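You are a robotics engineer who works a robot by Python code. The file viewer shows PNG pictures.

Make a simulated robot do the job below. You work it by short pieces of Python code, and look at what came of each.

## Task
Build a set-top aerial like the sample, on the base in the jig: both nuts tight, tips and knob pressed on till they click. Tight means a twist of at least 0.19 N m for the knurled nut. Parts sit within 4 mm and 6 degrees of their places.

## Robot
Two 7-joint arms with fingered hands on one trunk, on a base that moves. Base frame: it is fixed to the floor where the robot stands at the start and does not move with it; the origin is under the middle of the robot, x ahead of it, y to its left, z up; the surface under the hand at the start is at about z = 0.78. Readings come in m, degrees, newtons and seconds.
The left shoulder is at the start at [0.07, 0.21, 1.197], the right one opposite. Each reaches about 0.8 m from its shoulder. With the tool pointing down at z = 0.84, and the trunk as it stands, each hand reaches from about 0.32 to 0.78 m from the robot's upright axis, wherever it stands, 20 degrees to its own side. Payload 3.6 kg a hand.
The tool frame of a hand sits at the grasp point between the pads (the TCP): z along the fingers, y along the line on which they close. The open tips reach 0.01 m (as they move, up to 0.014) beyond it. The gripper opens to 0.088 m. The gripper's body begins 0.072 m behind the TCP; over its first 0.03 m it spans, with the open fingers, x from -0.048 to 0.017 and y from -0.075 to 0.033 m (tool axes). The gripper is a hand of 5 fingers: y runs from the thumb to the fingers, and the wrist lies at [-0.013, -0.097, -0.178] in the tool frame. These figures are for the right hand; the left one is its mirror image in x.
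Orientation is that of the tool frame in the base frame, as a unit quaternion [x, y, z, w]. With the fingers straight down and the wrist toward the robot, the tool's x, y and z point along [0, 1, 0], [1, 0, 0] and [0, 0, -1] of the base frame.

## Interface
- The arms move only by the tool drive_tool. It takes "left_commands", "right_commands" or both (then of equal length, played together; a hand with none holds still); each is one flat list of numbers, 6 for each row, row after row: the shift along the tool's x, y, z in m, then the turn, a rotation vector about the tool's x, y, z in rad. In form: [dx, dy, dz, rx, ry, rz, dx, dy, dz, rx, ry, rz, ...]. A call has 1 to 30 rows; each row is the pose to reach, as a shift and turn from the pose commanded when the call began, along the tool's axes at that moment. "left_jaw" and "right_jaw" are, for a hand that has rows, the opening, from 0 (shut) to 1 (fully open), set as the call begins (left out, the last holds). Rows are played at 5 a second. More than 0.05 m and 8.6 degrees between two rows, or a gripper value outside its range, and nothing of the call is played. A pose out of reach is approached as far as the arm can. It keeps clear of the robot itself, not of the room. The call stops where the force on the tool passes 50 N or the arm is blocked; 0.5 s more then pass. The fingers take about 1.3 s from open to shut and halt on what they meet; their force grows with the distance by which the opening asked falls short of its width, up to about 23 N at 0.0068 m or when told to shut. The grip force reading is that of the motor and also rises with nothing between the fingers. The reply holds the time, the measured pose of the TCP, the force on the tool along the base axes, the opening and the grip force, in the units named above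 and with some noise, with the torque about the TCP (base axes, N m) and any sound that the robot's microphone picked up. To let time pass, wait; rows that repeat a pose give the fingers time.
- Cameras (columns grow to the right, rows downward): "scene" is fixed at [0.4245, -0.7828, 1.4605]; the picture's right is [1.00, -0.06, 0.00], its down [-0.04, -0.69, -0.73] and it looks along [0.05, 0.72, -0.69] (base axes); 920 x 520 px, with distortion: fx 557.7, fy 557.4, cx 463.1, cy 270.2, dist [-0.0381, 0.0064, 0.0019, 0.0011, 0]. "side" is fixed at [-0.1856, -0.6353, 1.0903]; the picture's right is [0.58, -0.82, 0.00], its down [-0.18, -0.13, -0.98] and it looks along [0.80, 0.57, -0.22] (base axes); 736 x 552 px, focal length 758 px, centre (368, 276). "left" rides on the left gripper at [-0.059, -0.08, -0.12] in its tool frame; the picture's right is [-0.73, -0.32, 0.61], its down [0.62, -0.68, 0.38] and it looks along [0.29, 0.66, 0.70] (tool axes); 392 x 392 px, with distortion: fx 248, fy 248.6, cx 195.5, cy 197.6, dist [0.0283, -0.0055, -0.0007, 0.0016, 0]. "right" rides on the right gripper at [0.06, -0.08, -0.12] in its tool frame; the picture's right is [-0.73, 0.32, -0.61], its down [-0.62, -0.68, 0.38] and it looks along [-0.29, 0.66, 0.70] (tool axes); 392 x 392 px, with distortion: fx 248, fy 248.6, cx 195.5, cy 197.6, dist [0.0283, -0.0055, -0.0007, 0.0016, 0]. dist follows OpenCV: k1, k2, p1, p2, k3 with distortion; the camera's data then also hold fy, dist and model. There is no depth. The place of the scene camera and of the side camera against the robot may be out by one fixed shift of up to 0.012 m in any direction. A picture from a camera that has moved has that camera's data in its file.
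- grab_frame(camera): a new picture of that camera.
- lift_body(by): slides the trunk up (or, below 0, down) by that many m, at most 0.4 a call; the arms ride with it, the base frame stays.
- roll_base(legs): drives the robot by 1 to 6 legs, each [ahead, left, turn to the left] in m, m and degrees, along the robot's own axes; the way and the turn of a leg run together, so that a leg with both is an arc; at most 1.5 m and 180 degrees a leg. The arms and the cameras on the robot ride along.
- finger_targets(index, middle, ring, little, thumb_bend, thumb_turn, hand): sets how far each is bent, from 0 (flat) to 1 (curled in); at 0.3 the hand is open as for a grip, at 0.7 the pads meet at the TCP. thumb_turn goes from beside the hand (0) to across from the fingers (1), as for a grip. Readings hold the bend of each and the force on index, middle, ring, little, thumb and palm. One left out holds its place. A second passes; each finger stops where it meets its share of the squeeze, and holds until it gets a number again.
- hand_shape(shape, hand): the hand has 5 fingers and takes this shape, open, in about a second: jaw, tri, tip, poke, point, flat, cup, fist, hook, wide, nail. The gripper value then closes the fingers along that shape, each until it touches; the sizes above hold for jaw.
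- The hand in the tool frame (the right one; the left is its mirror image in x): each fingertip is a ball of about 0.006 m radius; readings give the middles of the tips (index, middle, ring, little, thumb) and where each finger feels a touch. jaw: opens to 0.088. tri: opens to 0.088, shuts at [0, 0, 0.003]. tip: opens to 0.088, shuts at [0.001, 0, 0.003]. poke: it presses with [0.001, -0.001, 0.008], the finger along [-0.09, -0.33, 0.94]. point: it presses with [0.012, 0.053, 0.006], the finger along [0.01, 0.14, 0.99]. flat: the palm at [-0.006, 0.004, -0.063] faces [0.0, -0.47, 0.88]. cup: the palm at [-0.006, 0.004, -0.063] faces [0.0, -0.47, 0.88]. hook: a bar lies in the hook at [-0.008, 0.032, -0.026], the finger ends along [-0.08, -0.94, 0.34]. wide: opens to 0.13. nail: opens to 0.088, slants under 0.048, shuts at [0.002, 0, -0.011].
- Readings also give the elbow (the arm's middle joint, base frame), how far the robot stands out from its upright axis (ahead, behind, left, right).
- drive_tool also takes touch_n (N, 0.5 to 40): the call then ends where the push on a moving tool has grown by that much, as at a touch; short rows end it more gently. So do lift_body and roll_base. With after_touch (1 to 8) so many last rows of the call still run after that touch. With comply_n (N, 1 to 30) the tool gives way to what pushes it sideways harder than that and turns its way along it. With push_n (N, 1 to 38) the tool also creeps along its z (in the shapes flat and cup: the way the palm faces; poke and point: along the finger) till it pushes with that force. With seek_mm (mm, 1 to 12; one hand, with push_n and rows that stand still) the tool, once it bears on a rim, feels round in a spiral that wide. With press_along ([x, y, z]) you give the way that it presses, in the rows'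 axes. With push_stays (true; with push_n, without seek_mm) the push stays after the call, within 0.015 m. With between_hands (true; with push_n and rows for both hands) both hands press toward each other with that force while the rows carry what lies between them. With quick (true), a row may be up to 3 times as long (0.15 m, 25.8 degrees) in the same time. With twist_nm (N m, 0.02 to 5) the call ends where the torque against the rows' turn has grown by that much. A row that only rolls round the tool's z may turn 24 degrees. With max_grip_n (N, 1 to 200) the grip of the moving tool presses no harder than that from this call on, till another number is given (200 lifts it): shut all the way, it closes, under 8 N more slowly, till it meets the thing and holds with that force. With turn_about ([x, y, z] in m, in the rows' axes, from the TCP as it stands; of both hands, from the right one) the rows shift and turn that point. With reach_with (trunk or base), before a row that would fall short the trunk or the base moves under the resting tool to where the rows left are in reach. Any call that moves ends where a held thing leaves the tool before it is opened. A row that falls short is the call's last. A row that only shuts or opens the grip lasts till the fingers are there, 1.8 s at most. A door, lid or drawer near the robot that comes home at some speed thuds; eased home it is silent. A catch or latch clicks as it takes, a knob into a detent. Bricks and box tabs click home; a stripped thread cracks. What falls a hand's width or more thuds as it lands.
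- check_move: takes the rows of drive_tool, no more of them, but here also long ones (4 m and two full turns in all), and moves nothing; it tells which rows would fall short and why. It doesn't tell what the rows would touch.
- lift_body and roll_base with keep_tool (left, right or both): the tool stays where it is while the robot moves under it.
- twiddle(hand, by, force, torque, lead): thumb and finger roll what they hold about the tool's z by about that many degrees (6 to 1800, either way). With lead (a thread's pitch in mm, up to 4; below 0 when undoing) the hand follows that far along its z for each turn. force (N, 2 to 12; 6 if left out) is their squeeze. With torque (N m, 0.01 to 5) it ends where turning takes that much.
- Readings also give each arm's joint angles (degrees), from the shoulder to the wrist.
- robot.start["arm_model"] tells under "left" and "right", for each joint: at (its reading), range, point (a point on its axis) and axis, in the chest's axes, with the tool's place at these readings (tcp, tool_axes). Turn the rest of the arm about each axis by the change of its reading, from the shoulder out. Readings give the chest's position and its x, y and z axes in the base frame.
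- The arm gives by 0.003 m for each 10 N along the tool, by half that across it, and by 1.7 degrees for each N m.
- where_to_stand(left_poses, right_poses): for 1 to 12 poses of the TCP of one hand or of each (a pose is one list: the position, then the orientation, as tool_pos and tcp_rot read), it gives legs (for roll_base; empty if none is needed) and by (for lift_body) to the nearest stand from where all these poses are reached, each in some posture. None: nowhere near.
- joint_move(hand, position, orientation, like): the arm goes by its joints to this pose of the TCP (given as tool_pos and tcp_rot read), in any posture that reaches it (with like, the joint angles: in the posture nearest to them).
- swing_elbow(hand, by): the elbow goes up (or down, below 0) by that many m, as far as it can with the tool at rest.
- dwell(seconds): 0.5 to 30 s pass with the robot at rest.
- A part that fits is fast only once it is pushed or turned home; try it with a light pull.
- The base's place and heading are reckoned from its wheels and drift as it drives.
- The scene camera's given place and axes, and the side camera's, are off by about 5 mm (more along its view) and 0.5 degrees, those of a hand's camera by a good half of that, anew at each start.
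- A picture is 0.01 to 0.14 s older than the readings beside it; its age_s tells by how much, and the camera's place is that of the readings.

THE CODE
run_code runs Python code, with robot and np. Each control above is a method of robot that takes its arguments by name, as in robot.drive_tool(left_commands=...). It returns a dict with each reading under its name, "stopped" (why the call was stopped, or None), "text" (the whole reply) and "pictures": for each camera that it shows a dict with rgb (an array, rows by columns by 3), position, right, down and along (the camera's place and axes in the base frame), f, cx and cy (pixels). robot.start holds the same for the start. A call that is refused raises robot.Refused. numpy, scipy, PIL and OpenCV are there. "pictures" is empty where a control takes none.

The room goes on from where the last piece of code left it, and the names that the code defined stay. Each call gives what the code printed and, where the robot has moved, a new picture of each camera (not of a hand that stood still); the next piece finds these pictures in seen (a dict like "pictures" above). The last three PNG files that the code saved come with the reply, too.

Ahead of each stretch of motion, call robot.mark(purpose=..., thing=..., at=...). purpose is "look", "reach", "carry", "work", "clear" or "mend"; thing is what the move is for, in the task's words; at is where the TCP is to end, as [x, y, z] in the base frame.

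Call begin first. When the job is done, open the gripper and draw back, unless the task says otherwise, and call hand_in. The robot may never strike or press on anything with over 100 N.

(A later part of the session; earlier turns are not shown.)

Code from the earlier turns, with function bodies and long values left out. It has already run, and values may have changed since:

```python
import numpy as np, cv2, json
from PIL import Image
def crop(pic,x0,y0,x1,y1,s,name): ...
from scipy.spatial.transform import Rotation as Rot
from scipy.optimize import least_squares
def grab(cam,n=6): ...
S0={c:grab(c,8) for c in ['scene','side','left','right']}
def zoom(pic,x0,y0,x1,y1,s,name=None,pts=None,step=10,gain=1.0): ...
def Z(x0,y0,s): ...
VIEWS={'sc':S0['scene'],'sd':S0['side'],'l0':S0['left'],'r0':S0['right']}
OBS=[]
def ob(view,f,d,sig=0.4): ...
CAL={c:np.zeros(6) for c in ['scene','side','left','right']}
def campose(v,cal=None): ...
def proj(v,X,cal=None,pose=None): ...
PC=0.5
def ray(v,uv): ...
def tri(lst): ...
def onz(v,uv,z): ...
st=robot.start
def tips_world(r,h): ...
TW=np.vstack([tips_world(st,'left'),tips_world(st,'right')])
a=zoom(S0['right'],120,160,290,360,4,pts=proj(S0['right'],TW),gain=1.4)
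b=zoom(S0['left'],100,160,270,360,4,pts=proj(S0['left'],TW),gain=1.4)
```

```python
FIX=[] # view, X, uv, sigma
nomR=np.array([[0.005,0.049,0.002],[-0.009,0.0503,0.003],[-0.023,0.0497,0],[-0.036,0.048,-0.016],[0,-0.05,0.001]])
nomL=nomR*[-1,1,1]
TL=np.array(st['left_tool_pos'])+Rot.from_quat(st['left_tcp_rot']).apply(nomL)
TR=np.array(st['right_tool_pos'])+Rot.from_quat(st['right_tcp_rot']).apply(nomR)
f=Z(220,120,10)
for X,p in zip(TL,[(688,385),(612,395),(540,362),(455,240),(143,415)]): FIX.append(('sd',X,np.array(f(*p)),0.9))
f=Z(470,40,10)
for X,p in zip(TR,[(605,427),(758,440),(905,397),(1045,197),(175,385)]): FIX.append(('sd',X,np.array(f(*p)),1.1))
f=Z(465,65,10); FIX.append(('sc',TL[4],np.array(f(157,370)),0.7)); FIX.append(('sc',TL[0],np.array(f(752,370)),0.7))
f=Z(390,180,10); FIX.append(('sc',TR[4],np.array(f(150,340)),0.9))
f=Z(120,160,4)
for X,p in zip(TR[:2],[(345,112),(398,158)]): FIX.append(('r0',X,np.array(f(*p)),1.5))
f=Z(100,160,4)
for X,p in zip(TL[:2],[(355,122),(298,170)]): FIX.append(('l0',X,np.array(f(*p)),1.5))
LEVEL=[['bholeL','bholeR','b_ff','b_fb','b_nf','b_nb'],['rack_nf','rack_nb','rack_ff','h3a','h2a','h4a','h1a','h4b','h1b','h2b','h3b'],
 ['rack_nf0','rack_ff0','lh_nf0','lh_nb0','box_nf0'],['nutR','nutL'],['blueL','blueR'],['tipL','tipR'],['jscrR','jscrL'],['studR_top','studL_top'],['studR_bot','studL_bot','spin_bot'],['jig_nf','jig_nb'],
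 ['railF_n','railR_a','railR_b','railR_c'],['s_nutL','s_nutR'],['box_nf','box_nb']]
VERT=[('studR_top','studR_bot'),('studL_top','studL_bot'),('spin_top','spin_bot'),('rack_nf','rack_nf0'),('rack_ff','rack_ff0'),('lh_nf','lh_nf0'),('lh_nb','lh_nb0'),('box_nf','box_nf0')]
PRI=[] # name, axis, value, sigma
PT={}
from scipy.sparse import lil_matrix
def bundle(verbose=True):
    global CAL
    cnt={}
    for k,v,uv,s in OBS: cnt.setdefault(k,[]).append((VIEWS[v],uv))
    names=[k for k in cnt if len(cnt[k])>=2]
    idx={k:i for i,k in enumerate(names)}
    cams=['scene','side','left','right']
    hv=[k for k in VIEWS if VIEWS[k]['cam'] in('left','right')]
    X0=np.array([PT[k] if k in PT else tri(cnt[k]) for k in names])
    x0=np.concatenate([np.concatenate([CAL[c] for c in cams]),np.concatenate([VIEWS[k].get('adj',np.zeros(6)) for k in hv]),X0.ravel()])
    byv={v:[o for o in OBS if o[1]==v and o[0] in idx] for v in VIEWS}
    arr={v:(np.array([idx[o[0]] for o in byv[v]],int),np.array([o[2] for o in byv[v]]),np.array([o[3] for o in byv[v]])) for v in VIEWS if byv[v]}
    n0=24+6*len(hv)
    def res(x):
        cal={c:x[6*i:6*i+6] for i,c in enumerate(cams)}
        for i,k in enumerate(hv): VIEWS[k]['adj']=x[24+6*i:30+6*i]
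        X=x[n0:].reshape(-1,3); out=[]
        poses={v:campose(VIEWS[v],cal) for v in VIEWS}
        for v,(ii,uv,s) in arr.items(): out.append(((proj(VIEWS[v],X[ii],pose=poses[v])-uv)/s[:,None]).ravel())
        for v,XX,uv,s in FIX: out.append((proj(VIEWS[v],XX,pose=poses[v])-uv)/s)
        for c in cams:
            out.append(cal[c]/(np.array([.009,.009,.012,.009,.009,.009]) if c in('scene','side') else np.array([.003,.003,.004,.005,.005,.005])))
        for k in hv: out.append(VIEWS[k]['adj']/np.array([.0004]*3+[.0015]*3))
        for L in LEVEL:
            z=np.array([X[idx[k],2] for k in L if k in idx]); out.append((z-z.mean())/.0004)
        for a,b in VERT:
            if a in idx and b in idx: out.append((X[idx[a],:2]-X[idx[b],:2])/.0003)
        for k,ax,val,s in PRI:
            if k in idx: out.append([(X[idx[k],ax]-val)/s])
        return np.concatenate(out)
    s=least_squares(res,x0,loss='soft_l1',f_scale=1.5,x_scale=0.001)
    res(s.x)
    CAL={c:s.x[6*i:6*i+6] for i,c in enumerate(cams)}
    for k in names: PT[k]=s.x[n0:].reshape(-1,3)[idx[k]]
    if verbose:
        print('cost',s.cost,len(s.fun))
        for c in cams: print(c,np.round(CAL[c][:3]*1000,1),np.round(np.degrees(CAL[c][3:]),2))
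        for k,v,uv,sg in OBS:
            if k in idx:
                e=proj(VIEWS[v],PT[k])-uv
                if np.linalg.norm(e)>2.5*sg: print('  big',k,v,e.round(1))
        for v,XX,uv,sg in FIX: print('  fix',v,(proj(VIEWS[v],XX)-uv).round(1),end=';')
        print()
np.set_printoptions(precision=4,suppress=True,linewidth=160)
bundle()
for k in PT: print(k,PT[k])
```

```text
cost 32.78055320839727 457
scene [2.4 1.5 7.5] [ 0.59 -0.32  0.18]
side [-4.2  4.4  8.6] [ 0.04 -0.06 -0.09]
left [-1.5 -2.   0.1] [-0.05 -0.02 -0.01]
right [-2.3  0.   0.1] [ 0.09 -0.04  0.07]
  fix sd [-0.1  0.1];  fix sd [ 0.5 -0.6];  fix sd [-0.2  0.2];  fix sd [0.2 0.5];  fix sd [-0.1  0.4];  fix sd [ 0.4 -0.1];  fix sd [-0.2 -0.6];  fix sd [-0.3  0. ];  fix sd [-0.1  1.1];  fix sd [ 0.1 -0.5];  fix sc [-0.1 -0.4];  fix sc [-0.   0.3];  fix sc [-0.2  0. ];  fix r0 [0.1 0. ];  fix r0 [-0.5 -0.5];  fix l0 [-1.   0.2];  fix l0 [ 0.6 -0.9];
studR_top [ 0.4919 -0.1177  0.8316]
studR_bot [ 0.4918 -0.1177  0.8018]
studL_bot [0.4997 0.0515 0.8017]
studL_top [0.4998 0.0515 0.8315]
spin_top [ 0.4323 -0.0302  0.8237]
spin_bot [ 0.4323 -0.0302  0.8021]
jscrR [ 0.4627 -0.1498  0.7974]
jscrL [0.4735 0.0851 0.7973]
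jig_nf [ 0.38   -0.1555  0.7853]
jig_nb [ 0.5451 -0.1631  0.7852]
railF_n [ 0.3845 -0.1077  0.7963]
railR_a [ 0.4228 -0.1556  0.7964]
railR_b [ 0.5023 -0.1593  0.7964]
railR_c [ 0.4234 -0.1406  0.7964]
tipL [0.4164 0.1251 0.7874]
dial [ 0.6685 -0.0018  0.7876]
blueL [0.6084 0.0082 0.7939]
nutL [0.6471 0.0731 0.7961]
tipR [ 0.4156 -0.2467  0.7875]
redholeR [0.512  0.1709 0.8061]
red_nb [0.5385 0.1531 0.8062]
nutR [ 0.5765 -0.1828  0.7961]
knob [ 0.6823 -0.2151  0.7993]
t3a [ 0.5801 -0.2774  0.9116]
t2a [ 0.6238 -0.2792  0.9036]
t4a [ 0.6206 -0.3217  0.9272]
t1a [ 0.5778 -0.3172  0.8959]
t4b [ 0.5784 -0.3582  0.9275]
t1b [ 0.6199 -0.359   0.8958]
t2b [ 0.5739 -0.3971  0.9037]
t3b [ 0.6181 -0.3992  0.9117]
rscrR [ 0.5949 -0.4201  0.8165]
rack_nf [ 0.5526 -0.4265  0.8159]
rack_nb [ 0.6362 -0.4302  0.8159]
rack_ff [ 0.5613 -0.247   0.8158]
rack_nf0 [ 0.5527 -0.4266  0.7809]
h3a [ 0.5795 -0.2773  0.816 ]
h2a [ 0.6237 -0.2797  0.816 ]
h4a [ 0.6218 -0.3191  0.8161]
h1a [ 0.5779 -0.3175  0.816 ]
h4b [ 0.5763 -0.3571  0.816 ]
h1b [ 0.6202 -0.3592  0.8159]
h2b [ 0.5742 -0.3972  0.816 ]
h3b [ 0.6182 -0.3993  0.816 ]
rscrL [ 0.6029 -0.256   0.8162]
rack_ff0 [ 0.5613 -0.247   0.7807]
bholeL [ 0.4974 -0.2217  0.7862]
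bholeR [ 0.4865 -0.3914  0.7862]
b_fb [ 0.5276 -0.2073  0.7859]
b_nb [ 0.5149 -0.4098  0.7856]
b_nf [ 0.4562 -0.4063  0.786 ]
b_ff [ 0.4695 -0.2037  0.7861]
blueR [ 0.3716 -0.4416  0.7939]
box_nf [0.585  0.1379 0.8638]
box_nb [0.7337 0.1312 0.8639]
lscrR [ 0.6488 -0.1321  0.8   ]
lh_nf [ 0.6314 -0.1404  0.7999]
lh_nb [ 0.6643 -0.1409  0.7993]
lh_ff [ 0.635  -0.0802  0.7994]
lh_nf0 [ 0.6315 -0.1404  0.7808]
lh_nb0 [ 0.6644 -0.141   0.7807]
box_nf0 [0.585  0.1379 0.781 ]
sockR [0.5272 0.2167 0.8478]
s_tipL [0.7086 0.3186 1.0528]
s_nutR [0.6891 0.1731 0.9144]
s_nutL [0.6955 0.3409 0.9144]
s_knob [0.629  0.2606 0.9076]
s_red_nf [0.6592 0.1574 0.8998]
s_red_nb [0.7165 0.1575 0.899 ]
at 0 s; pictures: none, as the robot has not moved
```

```python
from scipy.ndimage import map_coordinates, gaussian_filter
def unit(v): v=np.asarray(v,float); return v/np.linalg.norm(v)
def frame(a):
    a=unit(a); e=unit(np.cross([0,1,0],a)) if abs(a[1])<.9 else unit(np.cross(a,[0,0,1])); return e,np.cross(a,e),a
def cyl_curves(p,c,a,r,h,sides=True,top=True,bot=True,rng=(0.08,0.92),n=14,topnear=True):
    """curves of a cylinder seen from p; c = bottom centre"""
    a=unit(a); w=p-c; w=w-a*(w@a); d=np.linalg.norm(w); e1=w/d; e2=np.cross(a,e1); al=np.arccos(r/d); out=[]
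    t=np.linspace(rng[0],rng[1],n)[:,None]*h
    if sides:
        for s in(1,-1): out.append(c+r*(np.cos(al)*e1+s*np.sin(al)*e2)+t*a)
    def arc(z,t0,t1,m):
        th=np.linspace(t0,t1,m)[:,None]; return c+z*a+r*(np.cos(th)*e1+np.sin(th)*e2)
    if top:
        out.append(arc(h,al+.1,2*np.pi-al-.1,12))
        if topnear: out.append(arc(h,-al+.1,al-.1,12))
    if bot: out.append(arc(0,-al+.1,al-.1,12))
    return out
def circ(c,a,r,n=24,t0=0,t1=2*np.pi):
    e1,e2,a=frame(a); th=np.linspace(t0,t1,n)[:,None]; return c+r*(np.cos(th)*e1+np.sin(th)*e2)
def seg(a,b,n=14,m=0.06): t=np.linspace(m,1-m,n)[:,None]; return np.asarray(a)*(1-t)+np.asarray(b)*t
def imf(v):
    if 'sm' not in v:
        im=v.get('rgbf',v['rgb']).astype(np.float32); v['sm']=gaussian_filter(im,(0.5,0.5,0))
    return v['sm']
def edge_search(v,uv,nrm,R):
    im=imf(v); t=np.arange(-R-.5,R+.51,0.125)
    P_=uv[:,None,:]+t[None,:,None]*nrm[:,None,:]
    val=np.stack([map_coordinates(im[...,c],[P_[...,1],P_[...,0]],order=1,mode='nearest') for c in range(3)],-1)
    g=np.linalg.norm(val[:,8:]-val[:,:-8],axis=-1); tt=t[4:-4]
    g=gaussian_filter(g,(0,2.0),mode='nearest')
    gw=g*np.exp(-0.5*(tt/(R*1.2))**2)
    i=gw.argmax(1)
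    # climb to the local maximum of the unweighted gradient
    for _ in range(6):
        up=g[np.arange(len(i)),np.minimum(i+1,len(tt)-1)]; dn=g[np.arange(len(i)),np.maximum(i-1,0)]; cu=g[np.arange(len(i)),i]
        i=i+(up>cu).astype(int)-((dn>cu)&(dn>up)).astype(int); i=np.clip(i,0,len(tt)-1)
    gm=g[np.arange(len(i)),i]
    H,W=im.shape[:2]
    ok=(i>0)&(i<len(tt)-1)&(uv[:,0]>2)&(uv[:,0]<W-3)&(uv[:,1]>2)&(uv[:,1]<H-3)
    return tt[i],gm*ok
def efit(model,x0,views,Rs=(3,2,1.5,1.2),prior=None,gmin=6,scale=0.001):
    """model(x,view,campos)-> list of 3D curves"""
    x=np.array(x0,float); poses=[campose(v) for v in views]
    for R in Rs:
        data=[]
        for v,po in zip(views,poses):
            cs=model(x,v,po[0]); 
            if not len(cs): data.append(None); continue
            U=[proj(v,c,pose=po) for c in cs]; T=np.vstack([np.gradient(u,axis=0) for u in U]); U=np.vstack(U)
            N=np.stack([-T[:,1],T[:,0]],1); N/=np.linalg.norm(N,axis=1)[:,None]+1e-12
            o,g=edge_search(v,U,N,R); w=np.clip((g-gmin)/15,0,1)
            data.append((U+N*o[:,None],N,w))
        def res(x):
            out=[]
            for v,po,d in zip(views,poses,data):
                if d is None: continue
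                U=proj(v,np.vstack(model(x,v,po[0])),pose=po); out.append(((U-d[0])*d[1]).sum(1)*d[2]/0.3)
            if prior is not None: out.append((x-np.array(x0))/np.array(prior))
            return np.concatenate(out)
        s=least_squares(res,x,loss='cauchy',f_scale=1.2,x_scale=scale); x=s.x
    return x
def show(model,x,views,name='a.png',size=520,pad=10,gain=1.3,draw=True):
    ims=[]
    for v in views:
        cs=model(x,v,campose(v)[0])
        if not len(cs): continue
        U=proj(v,np.vstack(cs)); lo=U.min(0)-pad; hi=U.max(0)+pad; c=(lo+hi)/2; hw=max(hi-lo)/2
        s=max(1,int(size/(2*hw)))
        H,W=v['rgb'].shape[:2]
        if c[0]+hw<5 or c[1]+hw<5 or c[0]-hw>W-5 or c[1]-hw>H-5: continue
        z=zoom(v,c[0]-hw,c[1]-hw,c[0]+hw,c[1]+hw,s,pts=U if draw else None,gain=gain)
        z=z[:size,:size]; ims.append(np.pad(z,((0,size-z.shape[0]),(0,size-z.shape[1]),(0,0))))
    im=np.hstack(ims)
    if name: Image.fromarray(im).save(name)
    return im
def tile(ims,name):
    W=max(i.shape[1] for i in ims); Image.fromarray(np.vstack([np.pad(i,((0,0),(0,W-i.shape[1]),(0,0))) for i in ims])).save(name)
ZT=0.7808
up=np.array([0,0,1.])
def m_vcyl(x,v,p): return cyl_curves(p,np.array([x[0],x[1],ZT]),up,x[2],x[3],n=6)
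PARTS={}; ims=[]
for k,r_,h_,vs in [('nutR',.0125,.015,['sc','sd','r0']),('nutL',.0125,.015,['sc','sd','l0']),('blueL',.011,.013,['sc','sd','l0']),('blueR',.011,.013,['sc','sd']),('dial',.02,.007,['sc','sd','l0']),('knob',.013,.018,['sc','r0'])]:
    V=[VIEWS[q] for q in vs]
    x=efit(m_vcyl,[PT[k][0],PT[k][1],r_,h_],V); PARTS[k]=x; print(k,x); ims.append(show(m_vcyl,x,V,None,size=300,pad=5))
def m_tip(x,v,p): return cyl_curves(p,np.array([x[0],x[1],ZT]),up,x[2],0.011,n=6,top=False)
for k in ['tipL','tipR']:
    V=[VIEWS[q] for q in ['sc','sd']]
    x=efit(m_tip,[PT[k][0],PT[k][1],.0055],V); PARTS[k]=x; print(k,x); ims.append(show(m_tip,x,V,None,size=300,pad=8))
tile(ims[:4],'a.png'); tile(ims[4:],'b.png')
def m_tube(x,v,p):
    b=np.array([x[0],x[1],0.816]);t=np.array([x[2],x[3],0.816+HH]); return cyl_curves(p,b,t-b,x[4],HH,top=False,bot=False,n=30)
TUBE={}
for k,r_ in zip(['1a','1b','2a','2b','3a','3b','4a','4b'],[.006,.006,.005,.005,.0036,.0036,.0024,.0024]):
    HH=PT['t'+k][2]-0.816
    x=efit(m_tube,[*PT['h'+k][:2],*PT['t'+k][:2],r_],[VIEWS['sc'],VIEWS['sd']],Rs=(1.5,1.2,1.2),gmin=3); print(k,x,PT['t'+k][2]); TUBE[k]=x
```

```text
nutR [ 0.5766 -0.1828  0.0126  0.0146]
nutL [0.6474 0.0734 0.0124 0.0147]
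blueL [0.6087 0.0084 0.0113 0.0126]
blueR [ 0.371  -0.4419  0.0114  0.0133]
dial [ 0.6683 -0.0019  0.0209  0.007 ]
knob [ 0.6838 -0.2149  0.0129  0.0167]
tipL [0.4166 0.1252 0.0059]
tipR [ 0.4156 -0.2468  0.0059]
1a [ 0.5783 -0.317   0.5775 -0.3173  0.0062] 0.8958601065310813
1b [ 0.6202 -0.3591  0.6198 -0.359   0.0062] 0.8958349122933987
2a [ 0.6243 -0.2781  0.6238 -0.2803  0.0046] 0.9035526613648743
2b [ 0.5745 -0.3969  0.5739 -0.3971  0.0049] 0.9036613427265857
3a [ 0.5803 -0.277   0.5801 -0.2774  0.0034] 0.911610601204475
3b [ 0.6181 -0.399   0.6182 -0.3989  0.0036] 0.9117117632708982
4a [ 0.6215 -0.3195  0.6218 -0.3216  0.0022] 0.9272029133375436
4b [ 0.5765 -0.3573  0.5786 -0.3584  0.0024] 0.9274664143434181
at 0 s; pictures: a.png, b.png
```

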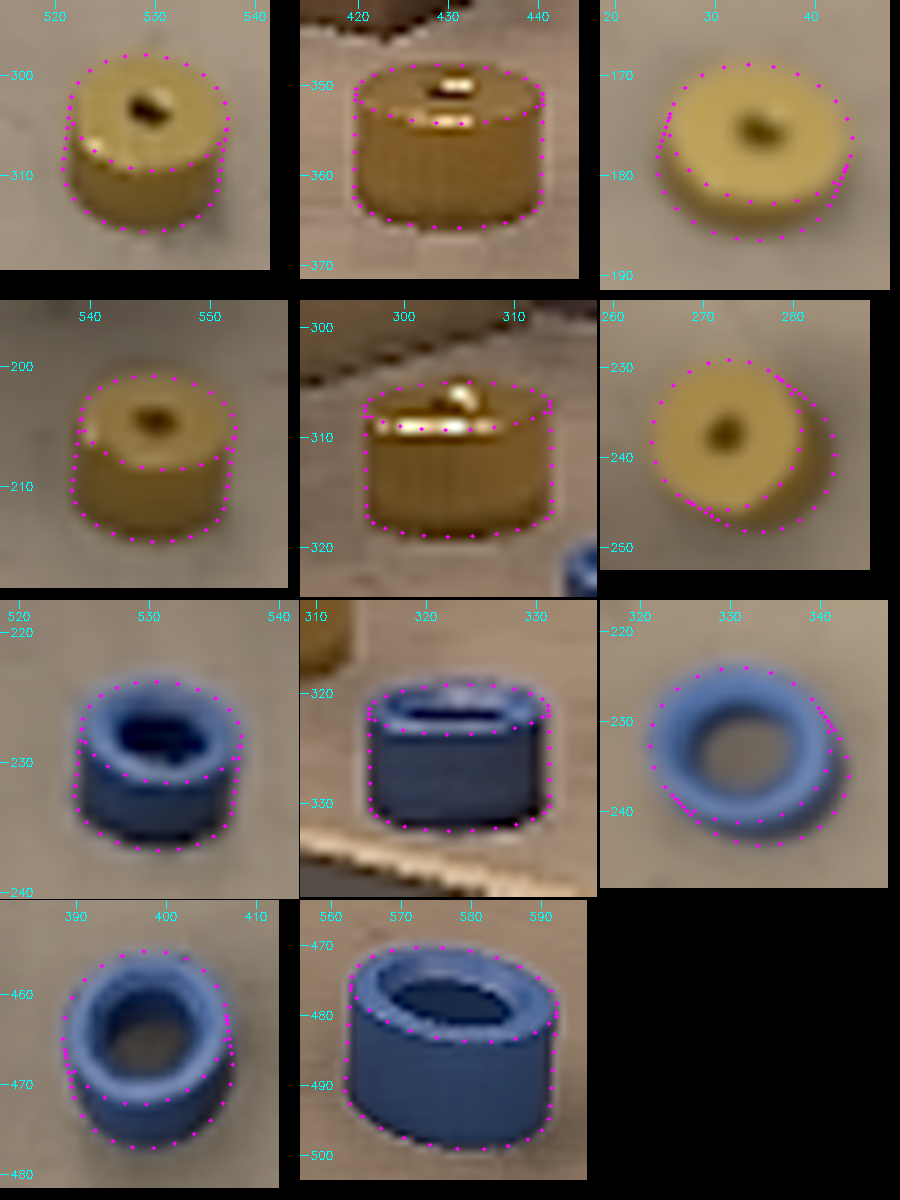

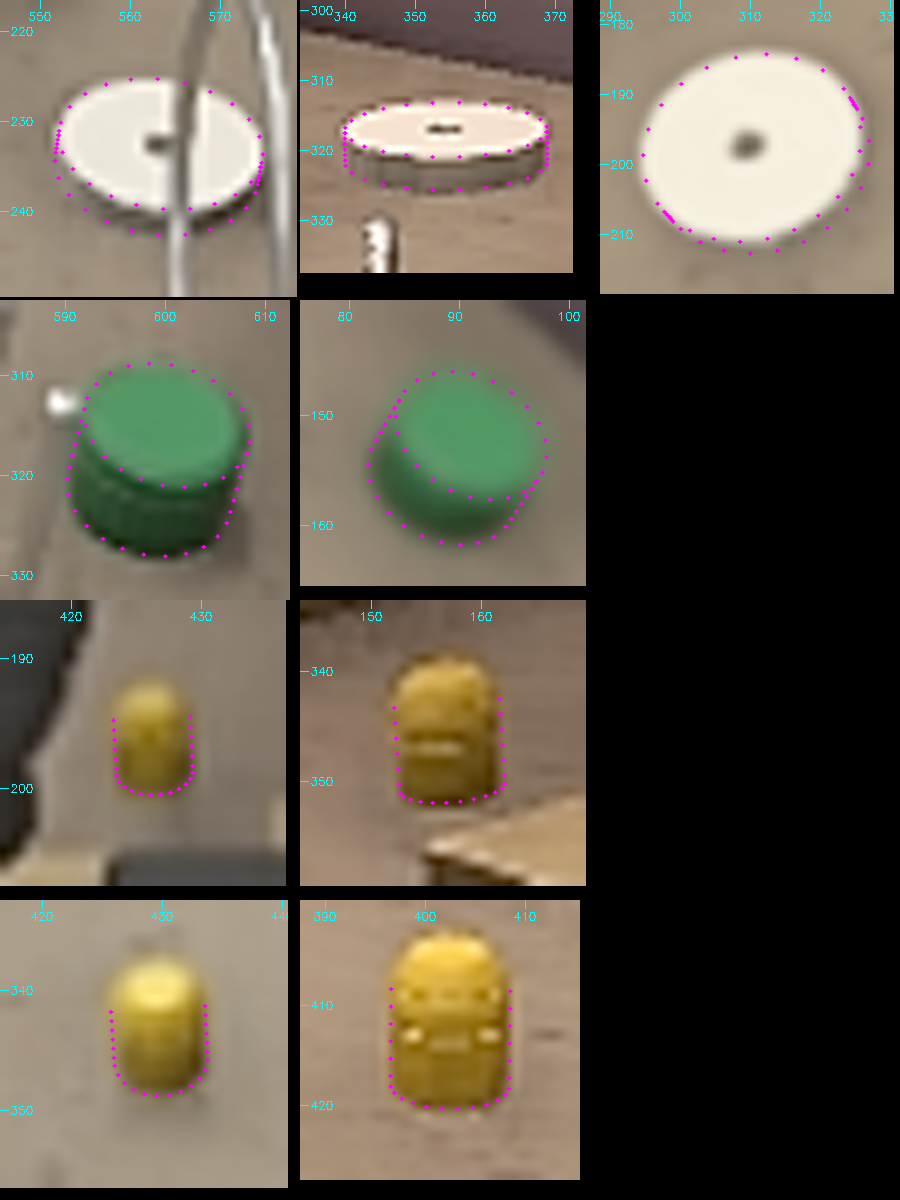

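```python
def box_curves(p,c,R,L,n=14,skip=()):
    """visible edges of a box, centre c, axes R (3x3 cols), half sizes L"""
    q=R.T@(p-c); out=[]; L=np.asarray(L)
    for ax in range(3):
        o=[i for i in range(3) if i!=ax]
        for s0 in(1,-1):
            for s1 in(1,-1):
                if (s0*q[o[0]]>L[o[0]]) or (s1*q[o[1]]>L[o[1]]):
                    a=np.zeros(3);a[o[0]]=s0*L[o[0]];a[o[1]]=s1*L[o[1]];b=a.copy();a[ax]=-L[ax];b[ax]=L[ax]
                    m=max(3,int(n*min(1,L[ax]/0.03)))
                    out.append(seg(c+R@a,c+R@b,m,0.05 if L[ax]>.01 else .25))
    return out
def Rz(d): return Rot.from_euler('z',d,degrees=True).as_matrix()
def m_brass(x,v,p):
    R=Rz(x[2]*1000); c=np.array([x[0],x[1],ZT+x[5]/2]); return box_curves(p,c,R,[x[3],x[4],x[5]/2],24)
V=[VIEWS[q] for q in['sc','sd','r0']]
xb=efit(m_brass,[.492,-.3068,-.0036,.029,.1015,.005],V); print('brass',xb); i1=show(m_brass,xb,V,None,size=440)
def m_stud(x,v,p): return cyl_curves(p,np.array([x[0],x[1],0.802]),up,x[2],HH,top=False,bot=False,n=16)
for k,HH in [('studR',.029),('studL',.029),('spin',.021)]:
    x=efit(m_stud,[*PT[k+'_bot'][:2],.0028],V[:2],Rs=(1.5,1.2,1.2)); print(k,x); PARTS[k]=x
def m_base(x,v,p):
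    R=Rz(x[2]*1000); c=np.array([x[0],x[1],x[5]]); o=[]
    for a,b in [((-1,1),(1,1)),((1,1),(1,-1))]+([((-1,1),(-1,-1))] if v['cam']=='scene' else []):
        o.append(seg(c+R@[a[0]*x[3],a[1]*x[4],0],c+R@[b[0]*x[3],b[1]*x[4],0],20))
    return o
# red block
def m_red(x,v,p):
    R=Rz(x[2]*1000); c=np.array([x[0],x[1],x[6]-x[5]/2]); return box_curves(p,c,R,[x[3],x[4],x[5]/2],24)
f=Z(45,255,6)
for q in [(313,236),(500,198),(818,369),(1002,317),(440,225),(866,332)]: print(onz(VIEWS['sd'],f(*q),0.8061))
tile([i1],'a.png')
def m_srod(x,v,p):
    o=[]
    for s,xx in((1,x[:4]),(-1,x[4:])):
        b=np.array([xx[0],xx[1],0.90]); a=unit([xx[2]*10,xx[3]*10,1])
        o+=cyl_curves(p,b+a*0.015,a,.0105,.025,top=False,bot=False,n=6)+cyl_curves(p,b+a*0.043,a,.0113,.012,top=False,bot=False,n=4)+cyl_curves(p,b+a*0.06,a,.0062,.045,top=False,bot=False,n=10)
        if s==1 or v['cam']=='scene': o+=cyl_curves(p,b+a*0.149,a,.0059,.009,top=False,bot=False,n=8)
    return o
xs=efit(m_srod,[.7055,.289,.001,.0185,.703,.224,-.001,-.0185],V[:2]); print(xs, np.degrees(np.arctan(np.hypot(xs[2],xs[3])*10)),np.degrees(np.arctan(np.hypot(xs[6],xs[7])*10)))
show(m_srod,xs,V[:2],'b.png',size=700)
```

```text
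brass [ 0.4918 -0.3065 -0.0037  0.0289  0.1019  0.0051]
studR [ 0.4914 -0.118   0.0015]
studL [0.4996 0.0518 0.0017]
spin [ 0.4324 -0.0307  0.0026]
[0.495  0.3576 0.8061]
[0.5487 0.3531 0.8061]
[0.4837 0.1555 0.8061]
[0.5397 0.1551 0.8061]
[0.5209 0.341  0.8061]
[0.512  0.1711 0.8061]
[ 0.7071  0.2864  0.0017  0.0223  0.7035  0.2268  0.0001 -0.0203] 12.620541363576848 11.449037671269592
at 0 s; pictures: a.png, b.png
```

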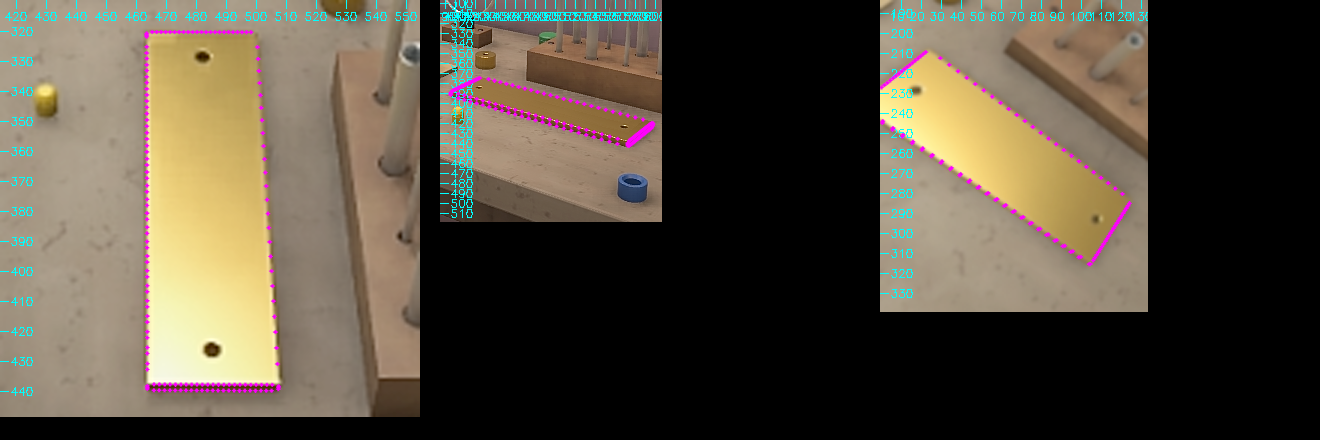

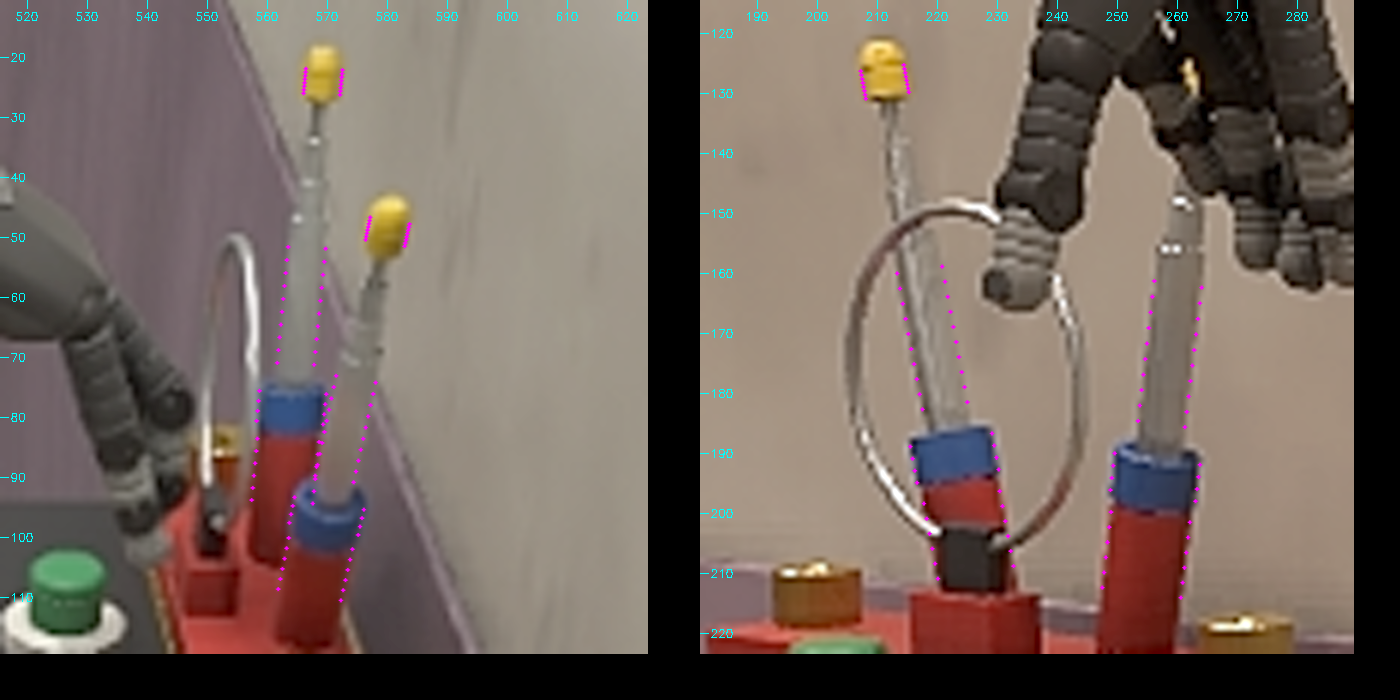

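```python
def ony(v,uv,y):
    p,d=ray(v,uv); return p+d*(y-p[1])/d[1]
RL=Rot.from_quat(st['left_tcp_rot']); pL=np.array(st['left_tool_pos'])
f=Z(465,65,10)
for n,q,y in [('tip',(752,370),.068),('dip',(742,320),.063),('pip',(710,213),.062),('ttip',(157,370),.0737),('tip_j',(195,285),.067),('tmcp',(260,110),.065)]:
    print(n,RL.inv().apply(ony(VIEWS['sc'],f(*q),y)-pL))
print('mcp',RL.inv().apply(ony(VIEWS['sc'],Z(510,10,8)(165,425),.06)-pL))
zoom(S0['scene'],420,0,570,120,7,'a.png',gain=1.6)
R0=np.array([[0,1,0],[1,0,0],[0,0,-1.]]).T
def ori(yaw=0,tilt=0,pitch=0):
    """tool orientation: straight down, pitched about base y, tilted about x (top leans to +y for tilt>0), then yawed"""
    return Rot.from_euler('z',yaw,degrees=True)*Rot.from_euler('x',-tilt,degrees=True)*Rot.from_euler('y',pitch,degrees=True)*Rot.from_matrix(R0)
def pose7(p,R): return [float(a) for a in list(p)+list(R.as_quat())]
for nm,h,p,R in [('brass','right',[.492,-.3065,.79],ori(-3.7)),('brassplace','right',[.4955,-.033,.84],ori(-2.7)),('nutR','right',[.5766,-.183,.79],ori()),('knob','right',[.684,-.215,.79],ori()),
   ('tube','right',[.62,-.40,.96],ori()),('tubeL','right',[.51,.045,1.04],ori(-2.7,12)),('tubeR','right',[.505,-.115,1.04],ori(-2.7,-12)),('tubeL2','right',[.51,.06,1.07],ori(-2.7,12)),('tubeR2','right',[.505,-.12,1.07],ori(-2.7,-12)),('blueR','right',[.371,-.442,.79],ori()),('loop','right',[.65,-.11,.93],ori()),
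   ('red','left',[.5165,.256,.80],ori(-3)),('redplace','left',[.4955,-.033,.84],ori(-2.7)),('nutL','left',[.647,.073,.79],ori()),('dial','left',[.668,0,.79],ori()),('tipL','left',[.4166,.125,.79],ori()),('tipLp','left',[.51,.035,.99],ori(-2.7,12))]:
    cp=np.array(st[h+'_tool_pos']); cR=Rot.from_quat(st[h+'_tcp_rot'])
    row=list(cR.inv().apply(np.array(p)-cp))+list((cR.inv()*R).as_rotvec())
    r=robot.check_move(**{h+'_commands':[float(a) for a in row]}); print(nm,r['text'][:400])
```

```text
tip [-0.0053  0.0489  0.0014]
dip [-0.0103  0.0452 -0.0102]
pip [-0.0113  0.0379 -0.0295]
ttip [ 0.0004 -0.0497  0.0019]
tip_j [-0.0063 -0.0447 -0.0164]
tmcp [-0.0082 -0.0355 -0.0471]
mcp [-0.0132  0.0253 -0.0693]
brass every row is in reach
right fingertips at the last pose, as now bent (base frame): [[0.541, -0.304, 0.79], [0.541, -0.318, 0.789], [0.54, -0.332, 0.792], [0.537, -0.345, 0.808], [0.442, -0.302, 0.79]]
brassplace every row is in reach
right fingertips at the last pose, as now bent (base frame): [[0.544, -0.029, 0.84], [0.545, -0.043, 0.839], [0.544, -0.057, 0.842], [0.541, -0.07, 0.858], [0.445, -0.03, 0.841]]
nutR every row is in reach
right fingertips at the last pose, as now bent (base frame): [[0.625, -0.177, 0.79], [0.626, -0.191, 0.789], [0.626, -0.205, 0.792], [0.624, -0.218, 0.808], [0.526, -0.182, 0.791]]
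knob every row is in reach
right fingertips at the last pose, as now bent (base frame): [[0.733, -0.209, 0.79], [0.734, -0.223, 0.789], [0.734, -0.237, 0.792], [0.732, -0.25, 0.808], [0.634, -0.214, 0.791]]
tube every row is in reach
right fingertips at the last pose, as now bent (base frame): [[0.669, -0.394, 0.96], [0.67, -0.408, 0.959], [0.67, -0.422, 0.962], [0.668, -0.435, 0.978], [0.57, -0.399, 0.961]]
tubeL right hand would fall short: row 1 (row 1: the arm would meet the other arm; short by 0.042 m and 1.0 degrees; the last pose is in reach with the trunk moved by 0.1 m; with reach_with the robot looks for a place from which the rows are in reach)
right fingertips at the last pose, as now bent (base frame): [[0.559, 0.048, 1.039], [0.559, 0.034, 1.041], [0.558, 0.021, 1.047], [0.556, 0.012, 1.065], 
tubeR every row is in reach
right fingertips at the last pose, as now bent (base frame): [[0.554, -0.111, 1.041], [0.554, -0.125, 1.037], [0.553, -0.139, 1.037], [0.551, -0.155, 1.05], [0.455, -0.112, 1.041]]
tubeL2 right hand would fall short: row 1 (row 1: the arm would meet the other arm; short by 0.068 m and 2.0 degrees; the last pose is in reach with the trunk moved by 0.15 m; with reach_with the robot looks for a place from which the rows are in reach)
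right fingertips at the last pose, as now bent (base frame): [[0.559, 0.063, 1.069], [0.559, 0.049, 1.071], [0.558, 0.036, 1.077], [0.556, 0.027, 1.095],
tubeR2 every row is in reach
right fingertips at the last pose, as now bent (base frame): [[0.554, -0.116, 1.071], [0.554, -0.13, 1.067], [0.553, -0.144, 1.067], [0.551, -0.16, 1.08], [0.455, -0.117, 1.071]]
blueR every row is in reach
right fingertips at the last pose, as now bent (base frame): [[0.42, -0.436, 0.789], [0.421, -0.45, 0.788], [0.421, -0.464, 0.791], [0.419, -0.477, 0.807], [0.321, -0.441, 0.79]]
loop every row is in reach
right fingertips at the last pose, as now bent (base frame): [[0.699, -0.104, 0.93], [0.7, -0.118, 0.929], [0.7, -0.132, 0.932], [0.698, -0.145, 0.948], [0.6, -0.109, 0.931]]
red every row is in reach
left fingertips at the last pose, as now bent (base frame): [[0.564, 0.249, 0.799], [0.566, 0.263, 0.798], [0.567, 0.277, 0.801], [0.566, 0.29, 0.817], [0.466, 0.259, 0.8]]
redplace every row is in reach
left fingertips at the last pose, as now bent (base frame): [[0.543, -0.04, 0.839], [0.545, -0.026, 0.838], [0.546, -0.012, 0.841], [0.544, 0.001, 0.857], [0.445, -0.03, 0.84]]
nutL every row is in reach
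left fingertips at the last pose, as now bent (base frame): [[0.695, 0.069, 0.789], [0.696, 0.083, 0.788], [0.696, 0.097, 0.791], [0.694, 0.11, 0.807], [0.596, 0.074, 0.79]]
dial every row is in reach
left fingertips at the last pose, as now bent (base frame): [[0.716, -0.004, 0.789], [0.717, 0.01, 0.788], [0.717, 0.024, 0.791], [0.715, 0.037, 0.807], [0.617, 0.001, 0.79]]
tipL every row is in reach
left fingertips at the last pose, as now bent (base frame): [[0.465, 0.121, 0.789], [0.466, 0.135, 0.788], [0.466, 0.149, 0.791], [0.464, 0.162, 0.807], [0.366, 0.126, 0.79]]
tipLp every row is in reach
left fingertips at the last pose, as now bent (base frame): [[0.558, 0.028, 0.99], [0.559, 0.042, 0.986], [0.56, 0.056, 0.986], [0.559, 0.072, 0.999], [0.459, 0.038, 0.99]]
at 0 s; pictures: scene, side, a.png
```

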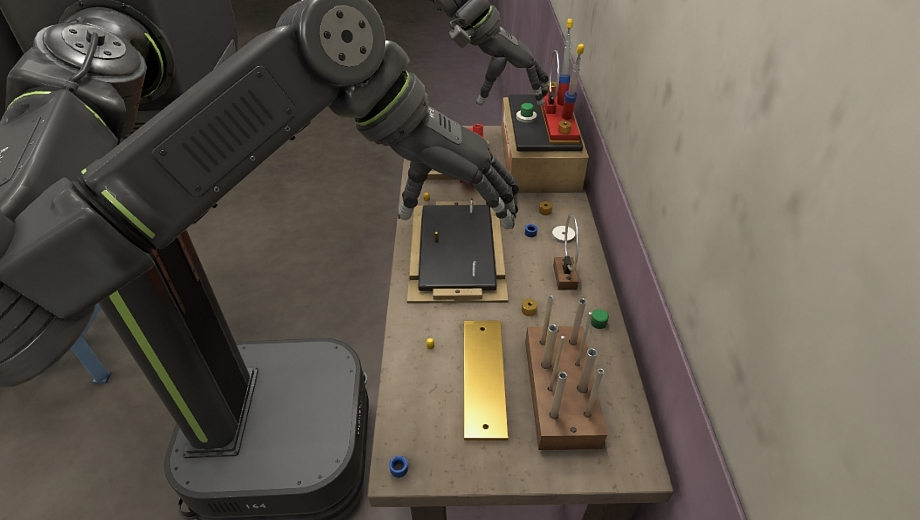

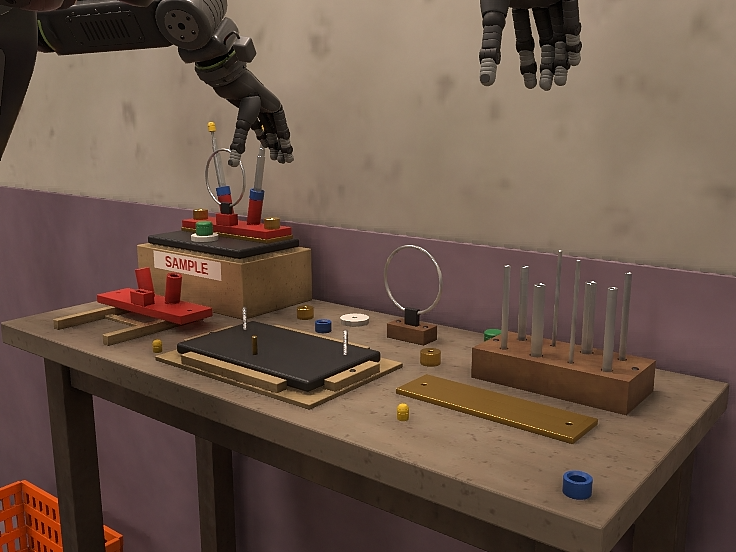

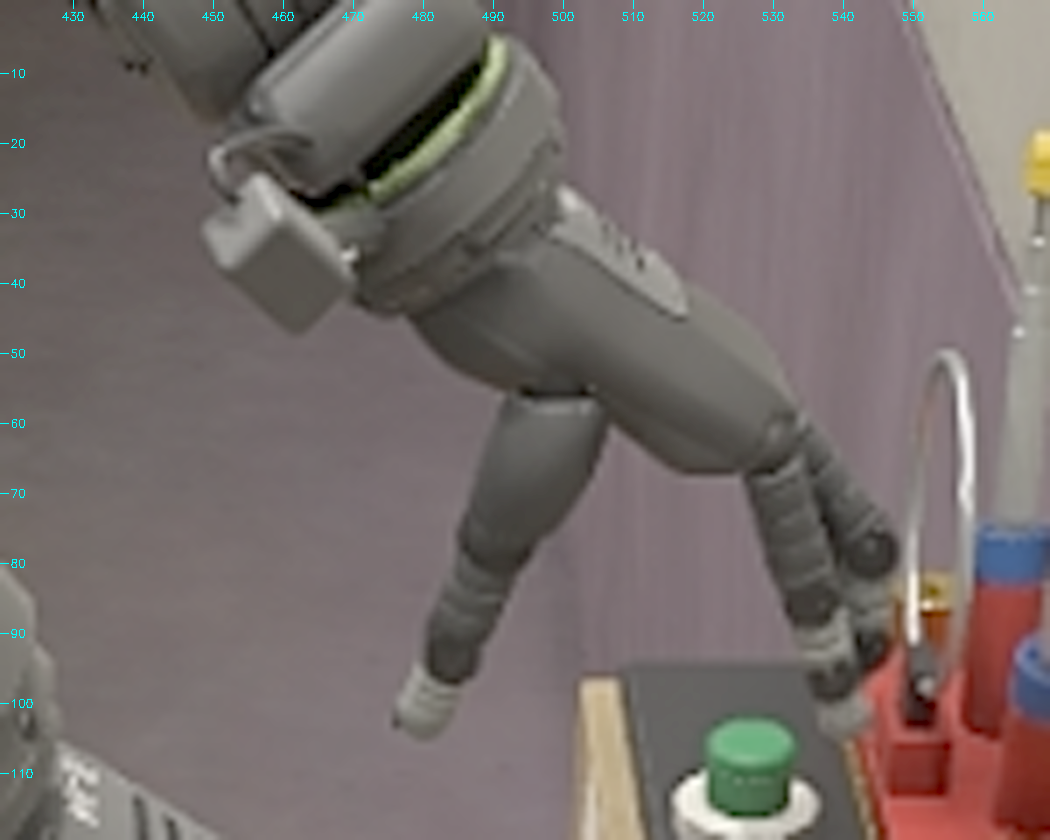

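```python
from scipy.spatial.transform import Slerp
LAST=dict(st); CMD={h:(np.array(st[h+'_tool_pos']),Rot.from_quat(st[h+'_tcp_rot'])) for h in('left','right')}
def meas(h,r=None):
    r=r or LAST; return np.array(r[h+'_tool_pos']),Rot.from_quat(r[h+'_tcp_rot'])
def rep(r,hs=('left','right'),tips=False):
    LAST.update({k:v for k,v in r.items() if k!='pictures'})
    print('t',r.get('time_s'),'stopped:',r.get('stopped'))
    for k in r:
        if k not in st and k!='pictures': print('  ',k,r[k])
    std=[k for k in r]
    for ln in r['text'].split('\n'):
        if ln.split(':')[0] not in std and ln.strip(): print('   >',ln[:400])
    for h in hs:
        p,R=meas(h,r); e=p-CMD[h][0]; er=np.degrees((R*CMD[h][1].inv()).as_rotvec())
        print(' ',h,p,'err mm',(e*1000).round(1),'deg',er.round(2),'F',r[h+'_wrist_force'],'T',r[h+'_wrist_torque'],'open',r[h+'_opening'],'grip',r[h+'_finger_force'],r[h+'_finger forces'])
        if tips: print('    tips',r[h+'_fingertips'],'joints',r[h+'_joint angles'])
    return r
def dense(start,wps,rad):
    """polyline with rounded corners, as dense samples of position and rotation"""
    Ps=[start[0]]+[np.array(w[0],float) for w in wps]; Rs=[start[1]]+[w[1] for w in wps]
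    L=[max(np.linalg.norm(Ps[i+1]-Ps[i]),(Rs[i].inv()*Rs[i+1]).magnitude()*0.33,1e-6) for i in range(len(wps))]
    V=[np.concatenate([Ps[i],(Rs[0].inv()*Rs[i]).as_rotvec()*0.33]) for i in range(len(Ps))]
    out=[V[0]]
    for i in range(1,len(V)-1):
        rr=wps[i-1][2] if len(wps[i-1])>2 else rad
        a=min(rr,L[i-1]*(0.5 if i>1 else 0.95))/L[i-1]; b=min(rr,L[i]*(0.5 if i<len(V)-2 else .95))/L[i]
        A=V[i]+(V[i-1]-V[i])*a; B=V[i]+(V[i+1]-V[i])*b
        for t in np.linspace(0,1,20): out.append((1-t)**2*A+2*t*(1-t)*V[i]+t*t*B)
    out.append(V[-1]); out=np.array(out)
    d=np.diff(out,axis=0); s=np.concatenate([[0],np.cumsum(np.maximum(np.linalg.norm(d[:,:3],axis=1),np.linalg.norm(d[:,3:],axis=1))+1e-9)])
    return s,out
def prof(N,ramp=2.5):
    k=np.arange(N)+.5; w=np.minimum(1,np.minimum(k/ramp,(N-k)/ramp)); return np.cumsum(w)/w.sum(),w.max()/w.sum()
def plan(paths,v=0.04,rad=0.04,ramp=2.5,N=None,hold=0):
    D={h:dense(CMD[h],w,rad) for h,w in paths.items()}; Lm=max(d[0][-1] for d in D.values())
    if N is None:
        N=1
        while prof(N,ramp)[1]*Lm>v: N+=1
    u=prof(N,ramp)[0]; out={}
    for h,(s,V) in D.items():
        Q=np.stack([np.interp(u*s[-1],s,V[:,j]) for j in range(6)],1); p0,R0_=CMD[h]
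        rows=np.hstack([R0_.inv().apply(Q[:,:3]-p0),Q[:,3:]/0.33]); out[h]=np.vstack([rows]+[rows[-1:]]*hold)
    return out
def play(rows,jaw=None,tips=False,quiet=False,**kw):
    a={h+'_commands':[float(x) for x in rows[h].ravel()] for h in rows}
    for h,j in (jaw or {}).items(): a[h+'_jaw']=float(np.clip(j/0.088,0,1))
    r=robot.drive_tool(**a,**kw)
    for h in rows:
        p0,R0_=CMD[h]; CMD[h]=(p0+R0_.apply(rows[h][-1,:3]),R0_*Rot.from_rotvec(rows[h][-1,3:]))
    if quiet: LAST.update({k:v for k,v in r.items() if k!='pictures'})
    else: rep(r,list(rows),tips)
    if r['stopped'] or 'push_n' in kw or 'comply_n' in kw:
        for h in rows: CMD[h]=meas(h,r)
    return r
def go(paths,jaw=None,v=0.04,rad=0.04,ramp=2.5,N=None,hold=0,check=True,tips=False,**kw):
    rows=plan(paths,v,rad,ramp,N,hold)
    if check:
        c=robot.check_move(**{h+'_commands':[float(x) for x in rows[h].ravel()] for h in rows})
        if 'fall short' in c['text']: print(c['text']); raise Exception('falls short')
    return play(rows,jaw,tips,**kw)
def mark(purpose,thing,at): robot.mark(purpose=purpose,thing=thing,at=[round(float(a),4) for a in at])
mark('reach','brass plate',[.4918,-.3065,.80])
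rep(robot.hand_shape(shape='tri',hand='right'),['right'],True)
mark('reach','red block',[.5165,.256,.90])
rep(robot.hand_shape(shape='tri',hand='left'),['left'],True)
mark('reach','brass plate',[.4918,-.3065,.83])
r=go({'right':[([.4918,-.3055,.89],ori(-3.7)),([.4918,-.3055,.83],ori(-3.7))],'left':[([.52,.22,.95],ori(-3)),([.5165,.256,.90],ori(-3))]},jaw={'right':.070,'left':.072},tips=True)
```

```text
t 0.9 stopped: None
  right [ 0.4496 -0.3362  1.1084] err mm [0.3 0.1 0.2] deg [ 0.16  0.   -0.  ] F [-0.5, -0.3, 0.4] T [0.01, -0.01, -0.03] open 0.0862 grip 0.0 [0.1, 0.0, 0.0, 0.0, 0.0, 0.0]
    tips [[0.0073, 0.0486, 0.0022], [-0.0065, 0.0497, 0.0031], [-0.0207, -0.0067, -0.042], [-0.0312, -0.0087, -0.0474], [0.0006, -0.0493, 0.0008]] joints [60.0, 83.0, -39.4, 125.6, -104.8, 80.7, -139.6]
t 1.8 stopped: None
  left [0.5638 0.0734 1.0176] err mm [0.2 0.1 0.3] deg [0. 0. 0.] F [1.0, -0.4, 0.3] T [0.01, 0.0, 0.01] open 0.0861 grip 0.0 [0.0, 0.0, 0.0, 0.1, 0.1, 0.0]
    tips [[-0.0071, 0.0489, 0.0014], [0.0071, 0.0501, 0.0031], [0.0211, -0.0061, -0.0441], [0.0307, -0.0084, -0.0475], [0.0004, -0.0504, 0.0007]] joints [86.9, 33.0, -86.2, 104.3, 52.7, -81.1, 73.2]
t 5.2 stopped: None
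   left joints allow a turn about the tool's z of [30.0, -110.0]
   right joints allow a turn about the tool's z of [30.0, -30.0]
  right [ 0.4915 -0.3049  0.8334] err mm [-0.3  0.6  3.4] deg [ 0.24 -0.09  0.3 ] F [0.9, 0.5, 0.2] T [-0.03, 0.02, -0.03] open 0.0683 grip 0.0 [0.0, 0.1, 0.0, 0.0, 0.1, 0.0]
    tips [[0.0071, 0.0409, 0.0043], [-0.0069, 0.0405, 0.0035], [-0.0207, -0.0057, -0.0454], [-0.0308, -0.0069, -0.0517], [-0.0003, -0.0409, 0.0021]] joints [33.8, 66.3, -58.4, 111.4, -148.6, 54.1, -121.1]
  left [0.5145 0.2563 0.9023] err mm [-2.   0.3  2.3] deg [-0.01 -0.32 -0.16] F [-0.2, 0.9, 0.4] T [0.02, 0.0, 0.0] open 0.0726 grip 0.1 [0.0, 0.0, 0.1, 0.0, 0.0, 0.1]
    tips [[-0.0074, 0.0419, 0.0038], [0.007, 0.042, 0.0033], [0.0207, -0.0058, -0.047], [0.0304, -0.0073, -0.0523], [-0.0003, -0.042, 0.0018]] joints [83.1, 64.9, -104.3, 115.1, 42.6, -52.1, 66.4]
at 5 s; pictures: scene, right, left, side
```

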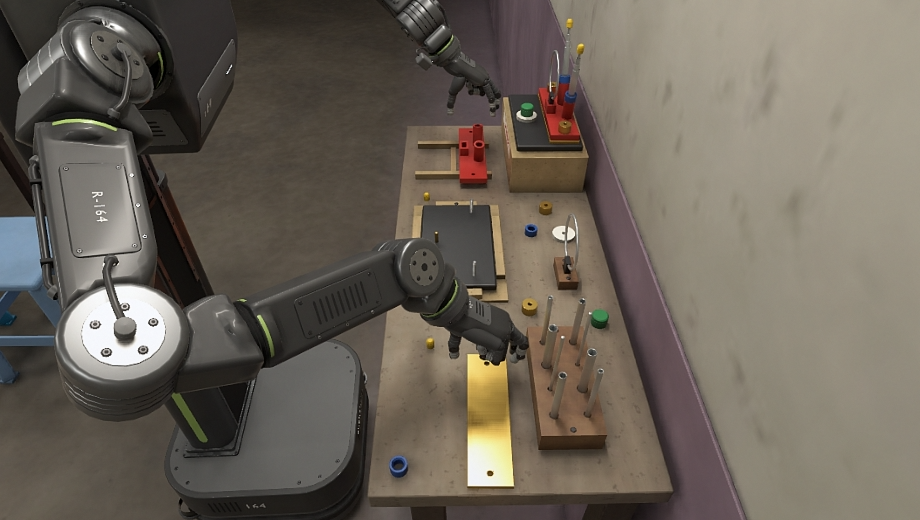

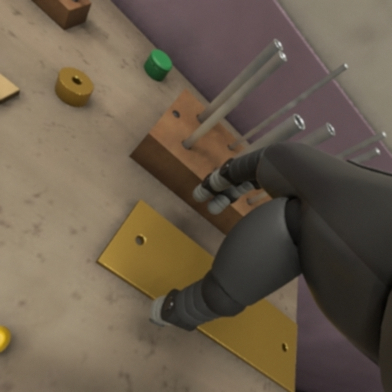

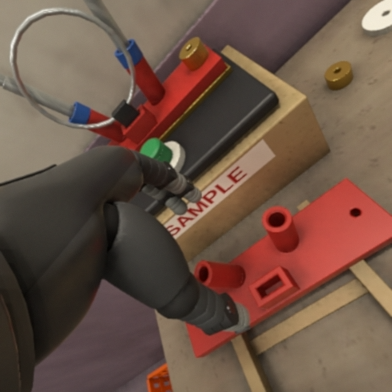

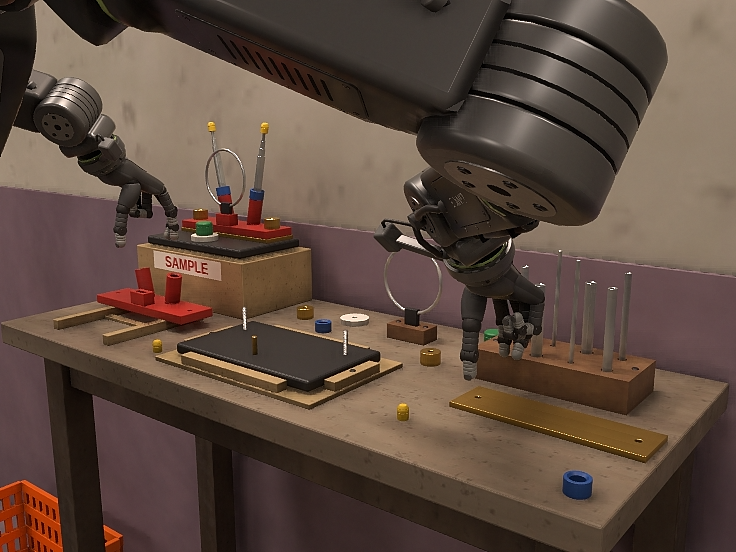

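```python
def snap(cams=('scene','side','right','left'),n=4): return {c:grab(c,n if c in('left','right') else 2) for c in cams}
S1=snap(n=8)
def diffim(a,b):
    d=np.abs(a['rgbf']-b['rgbf']).max(-1); return np.clip(d*4,0,255).astype(np.uint8)
tile([np.dstack([diffim(S1[c],S0[c])]*3) for c in('scene','side')],'a.png')
for uv in [(490,473.5)]: print(onz(S1['scene'],uv,.786))
for uv in [(478,397),(638.5,440.5)]: print(onz(S1['side'],uv,.786))
for uv in [(141,240),(285,347)]: print(onz(S1['right'],uv,.786))
print(LAST['chest position'],LAST['robot x, y, heading'],LAST['trunk travel left (down, up)'])
zoom(S1['left'],170,160,392,380,5,'b.png',gain=1.3)
zoom(S1['scene'],405,110,505,200,10,'c.png',gain=1.3)
```

```text
[ 0.4862 -0.4579  0.786 ]
[ 0.4974 -0.2884  0.786 ]
[ 0.4862 -0.4574  0.786 ]
[ 0.4979 -0.2883  0.786 ]
[ 0.4864 -0.4572  0.786 ]
[0.0032, -0.0004, 1.1982] [-0.0004, 0.0036, -0.3] [-0.733, 0.207]
at 5 s; pictures: a.png, b.png, c.png
```

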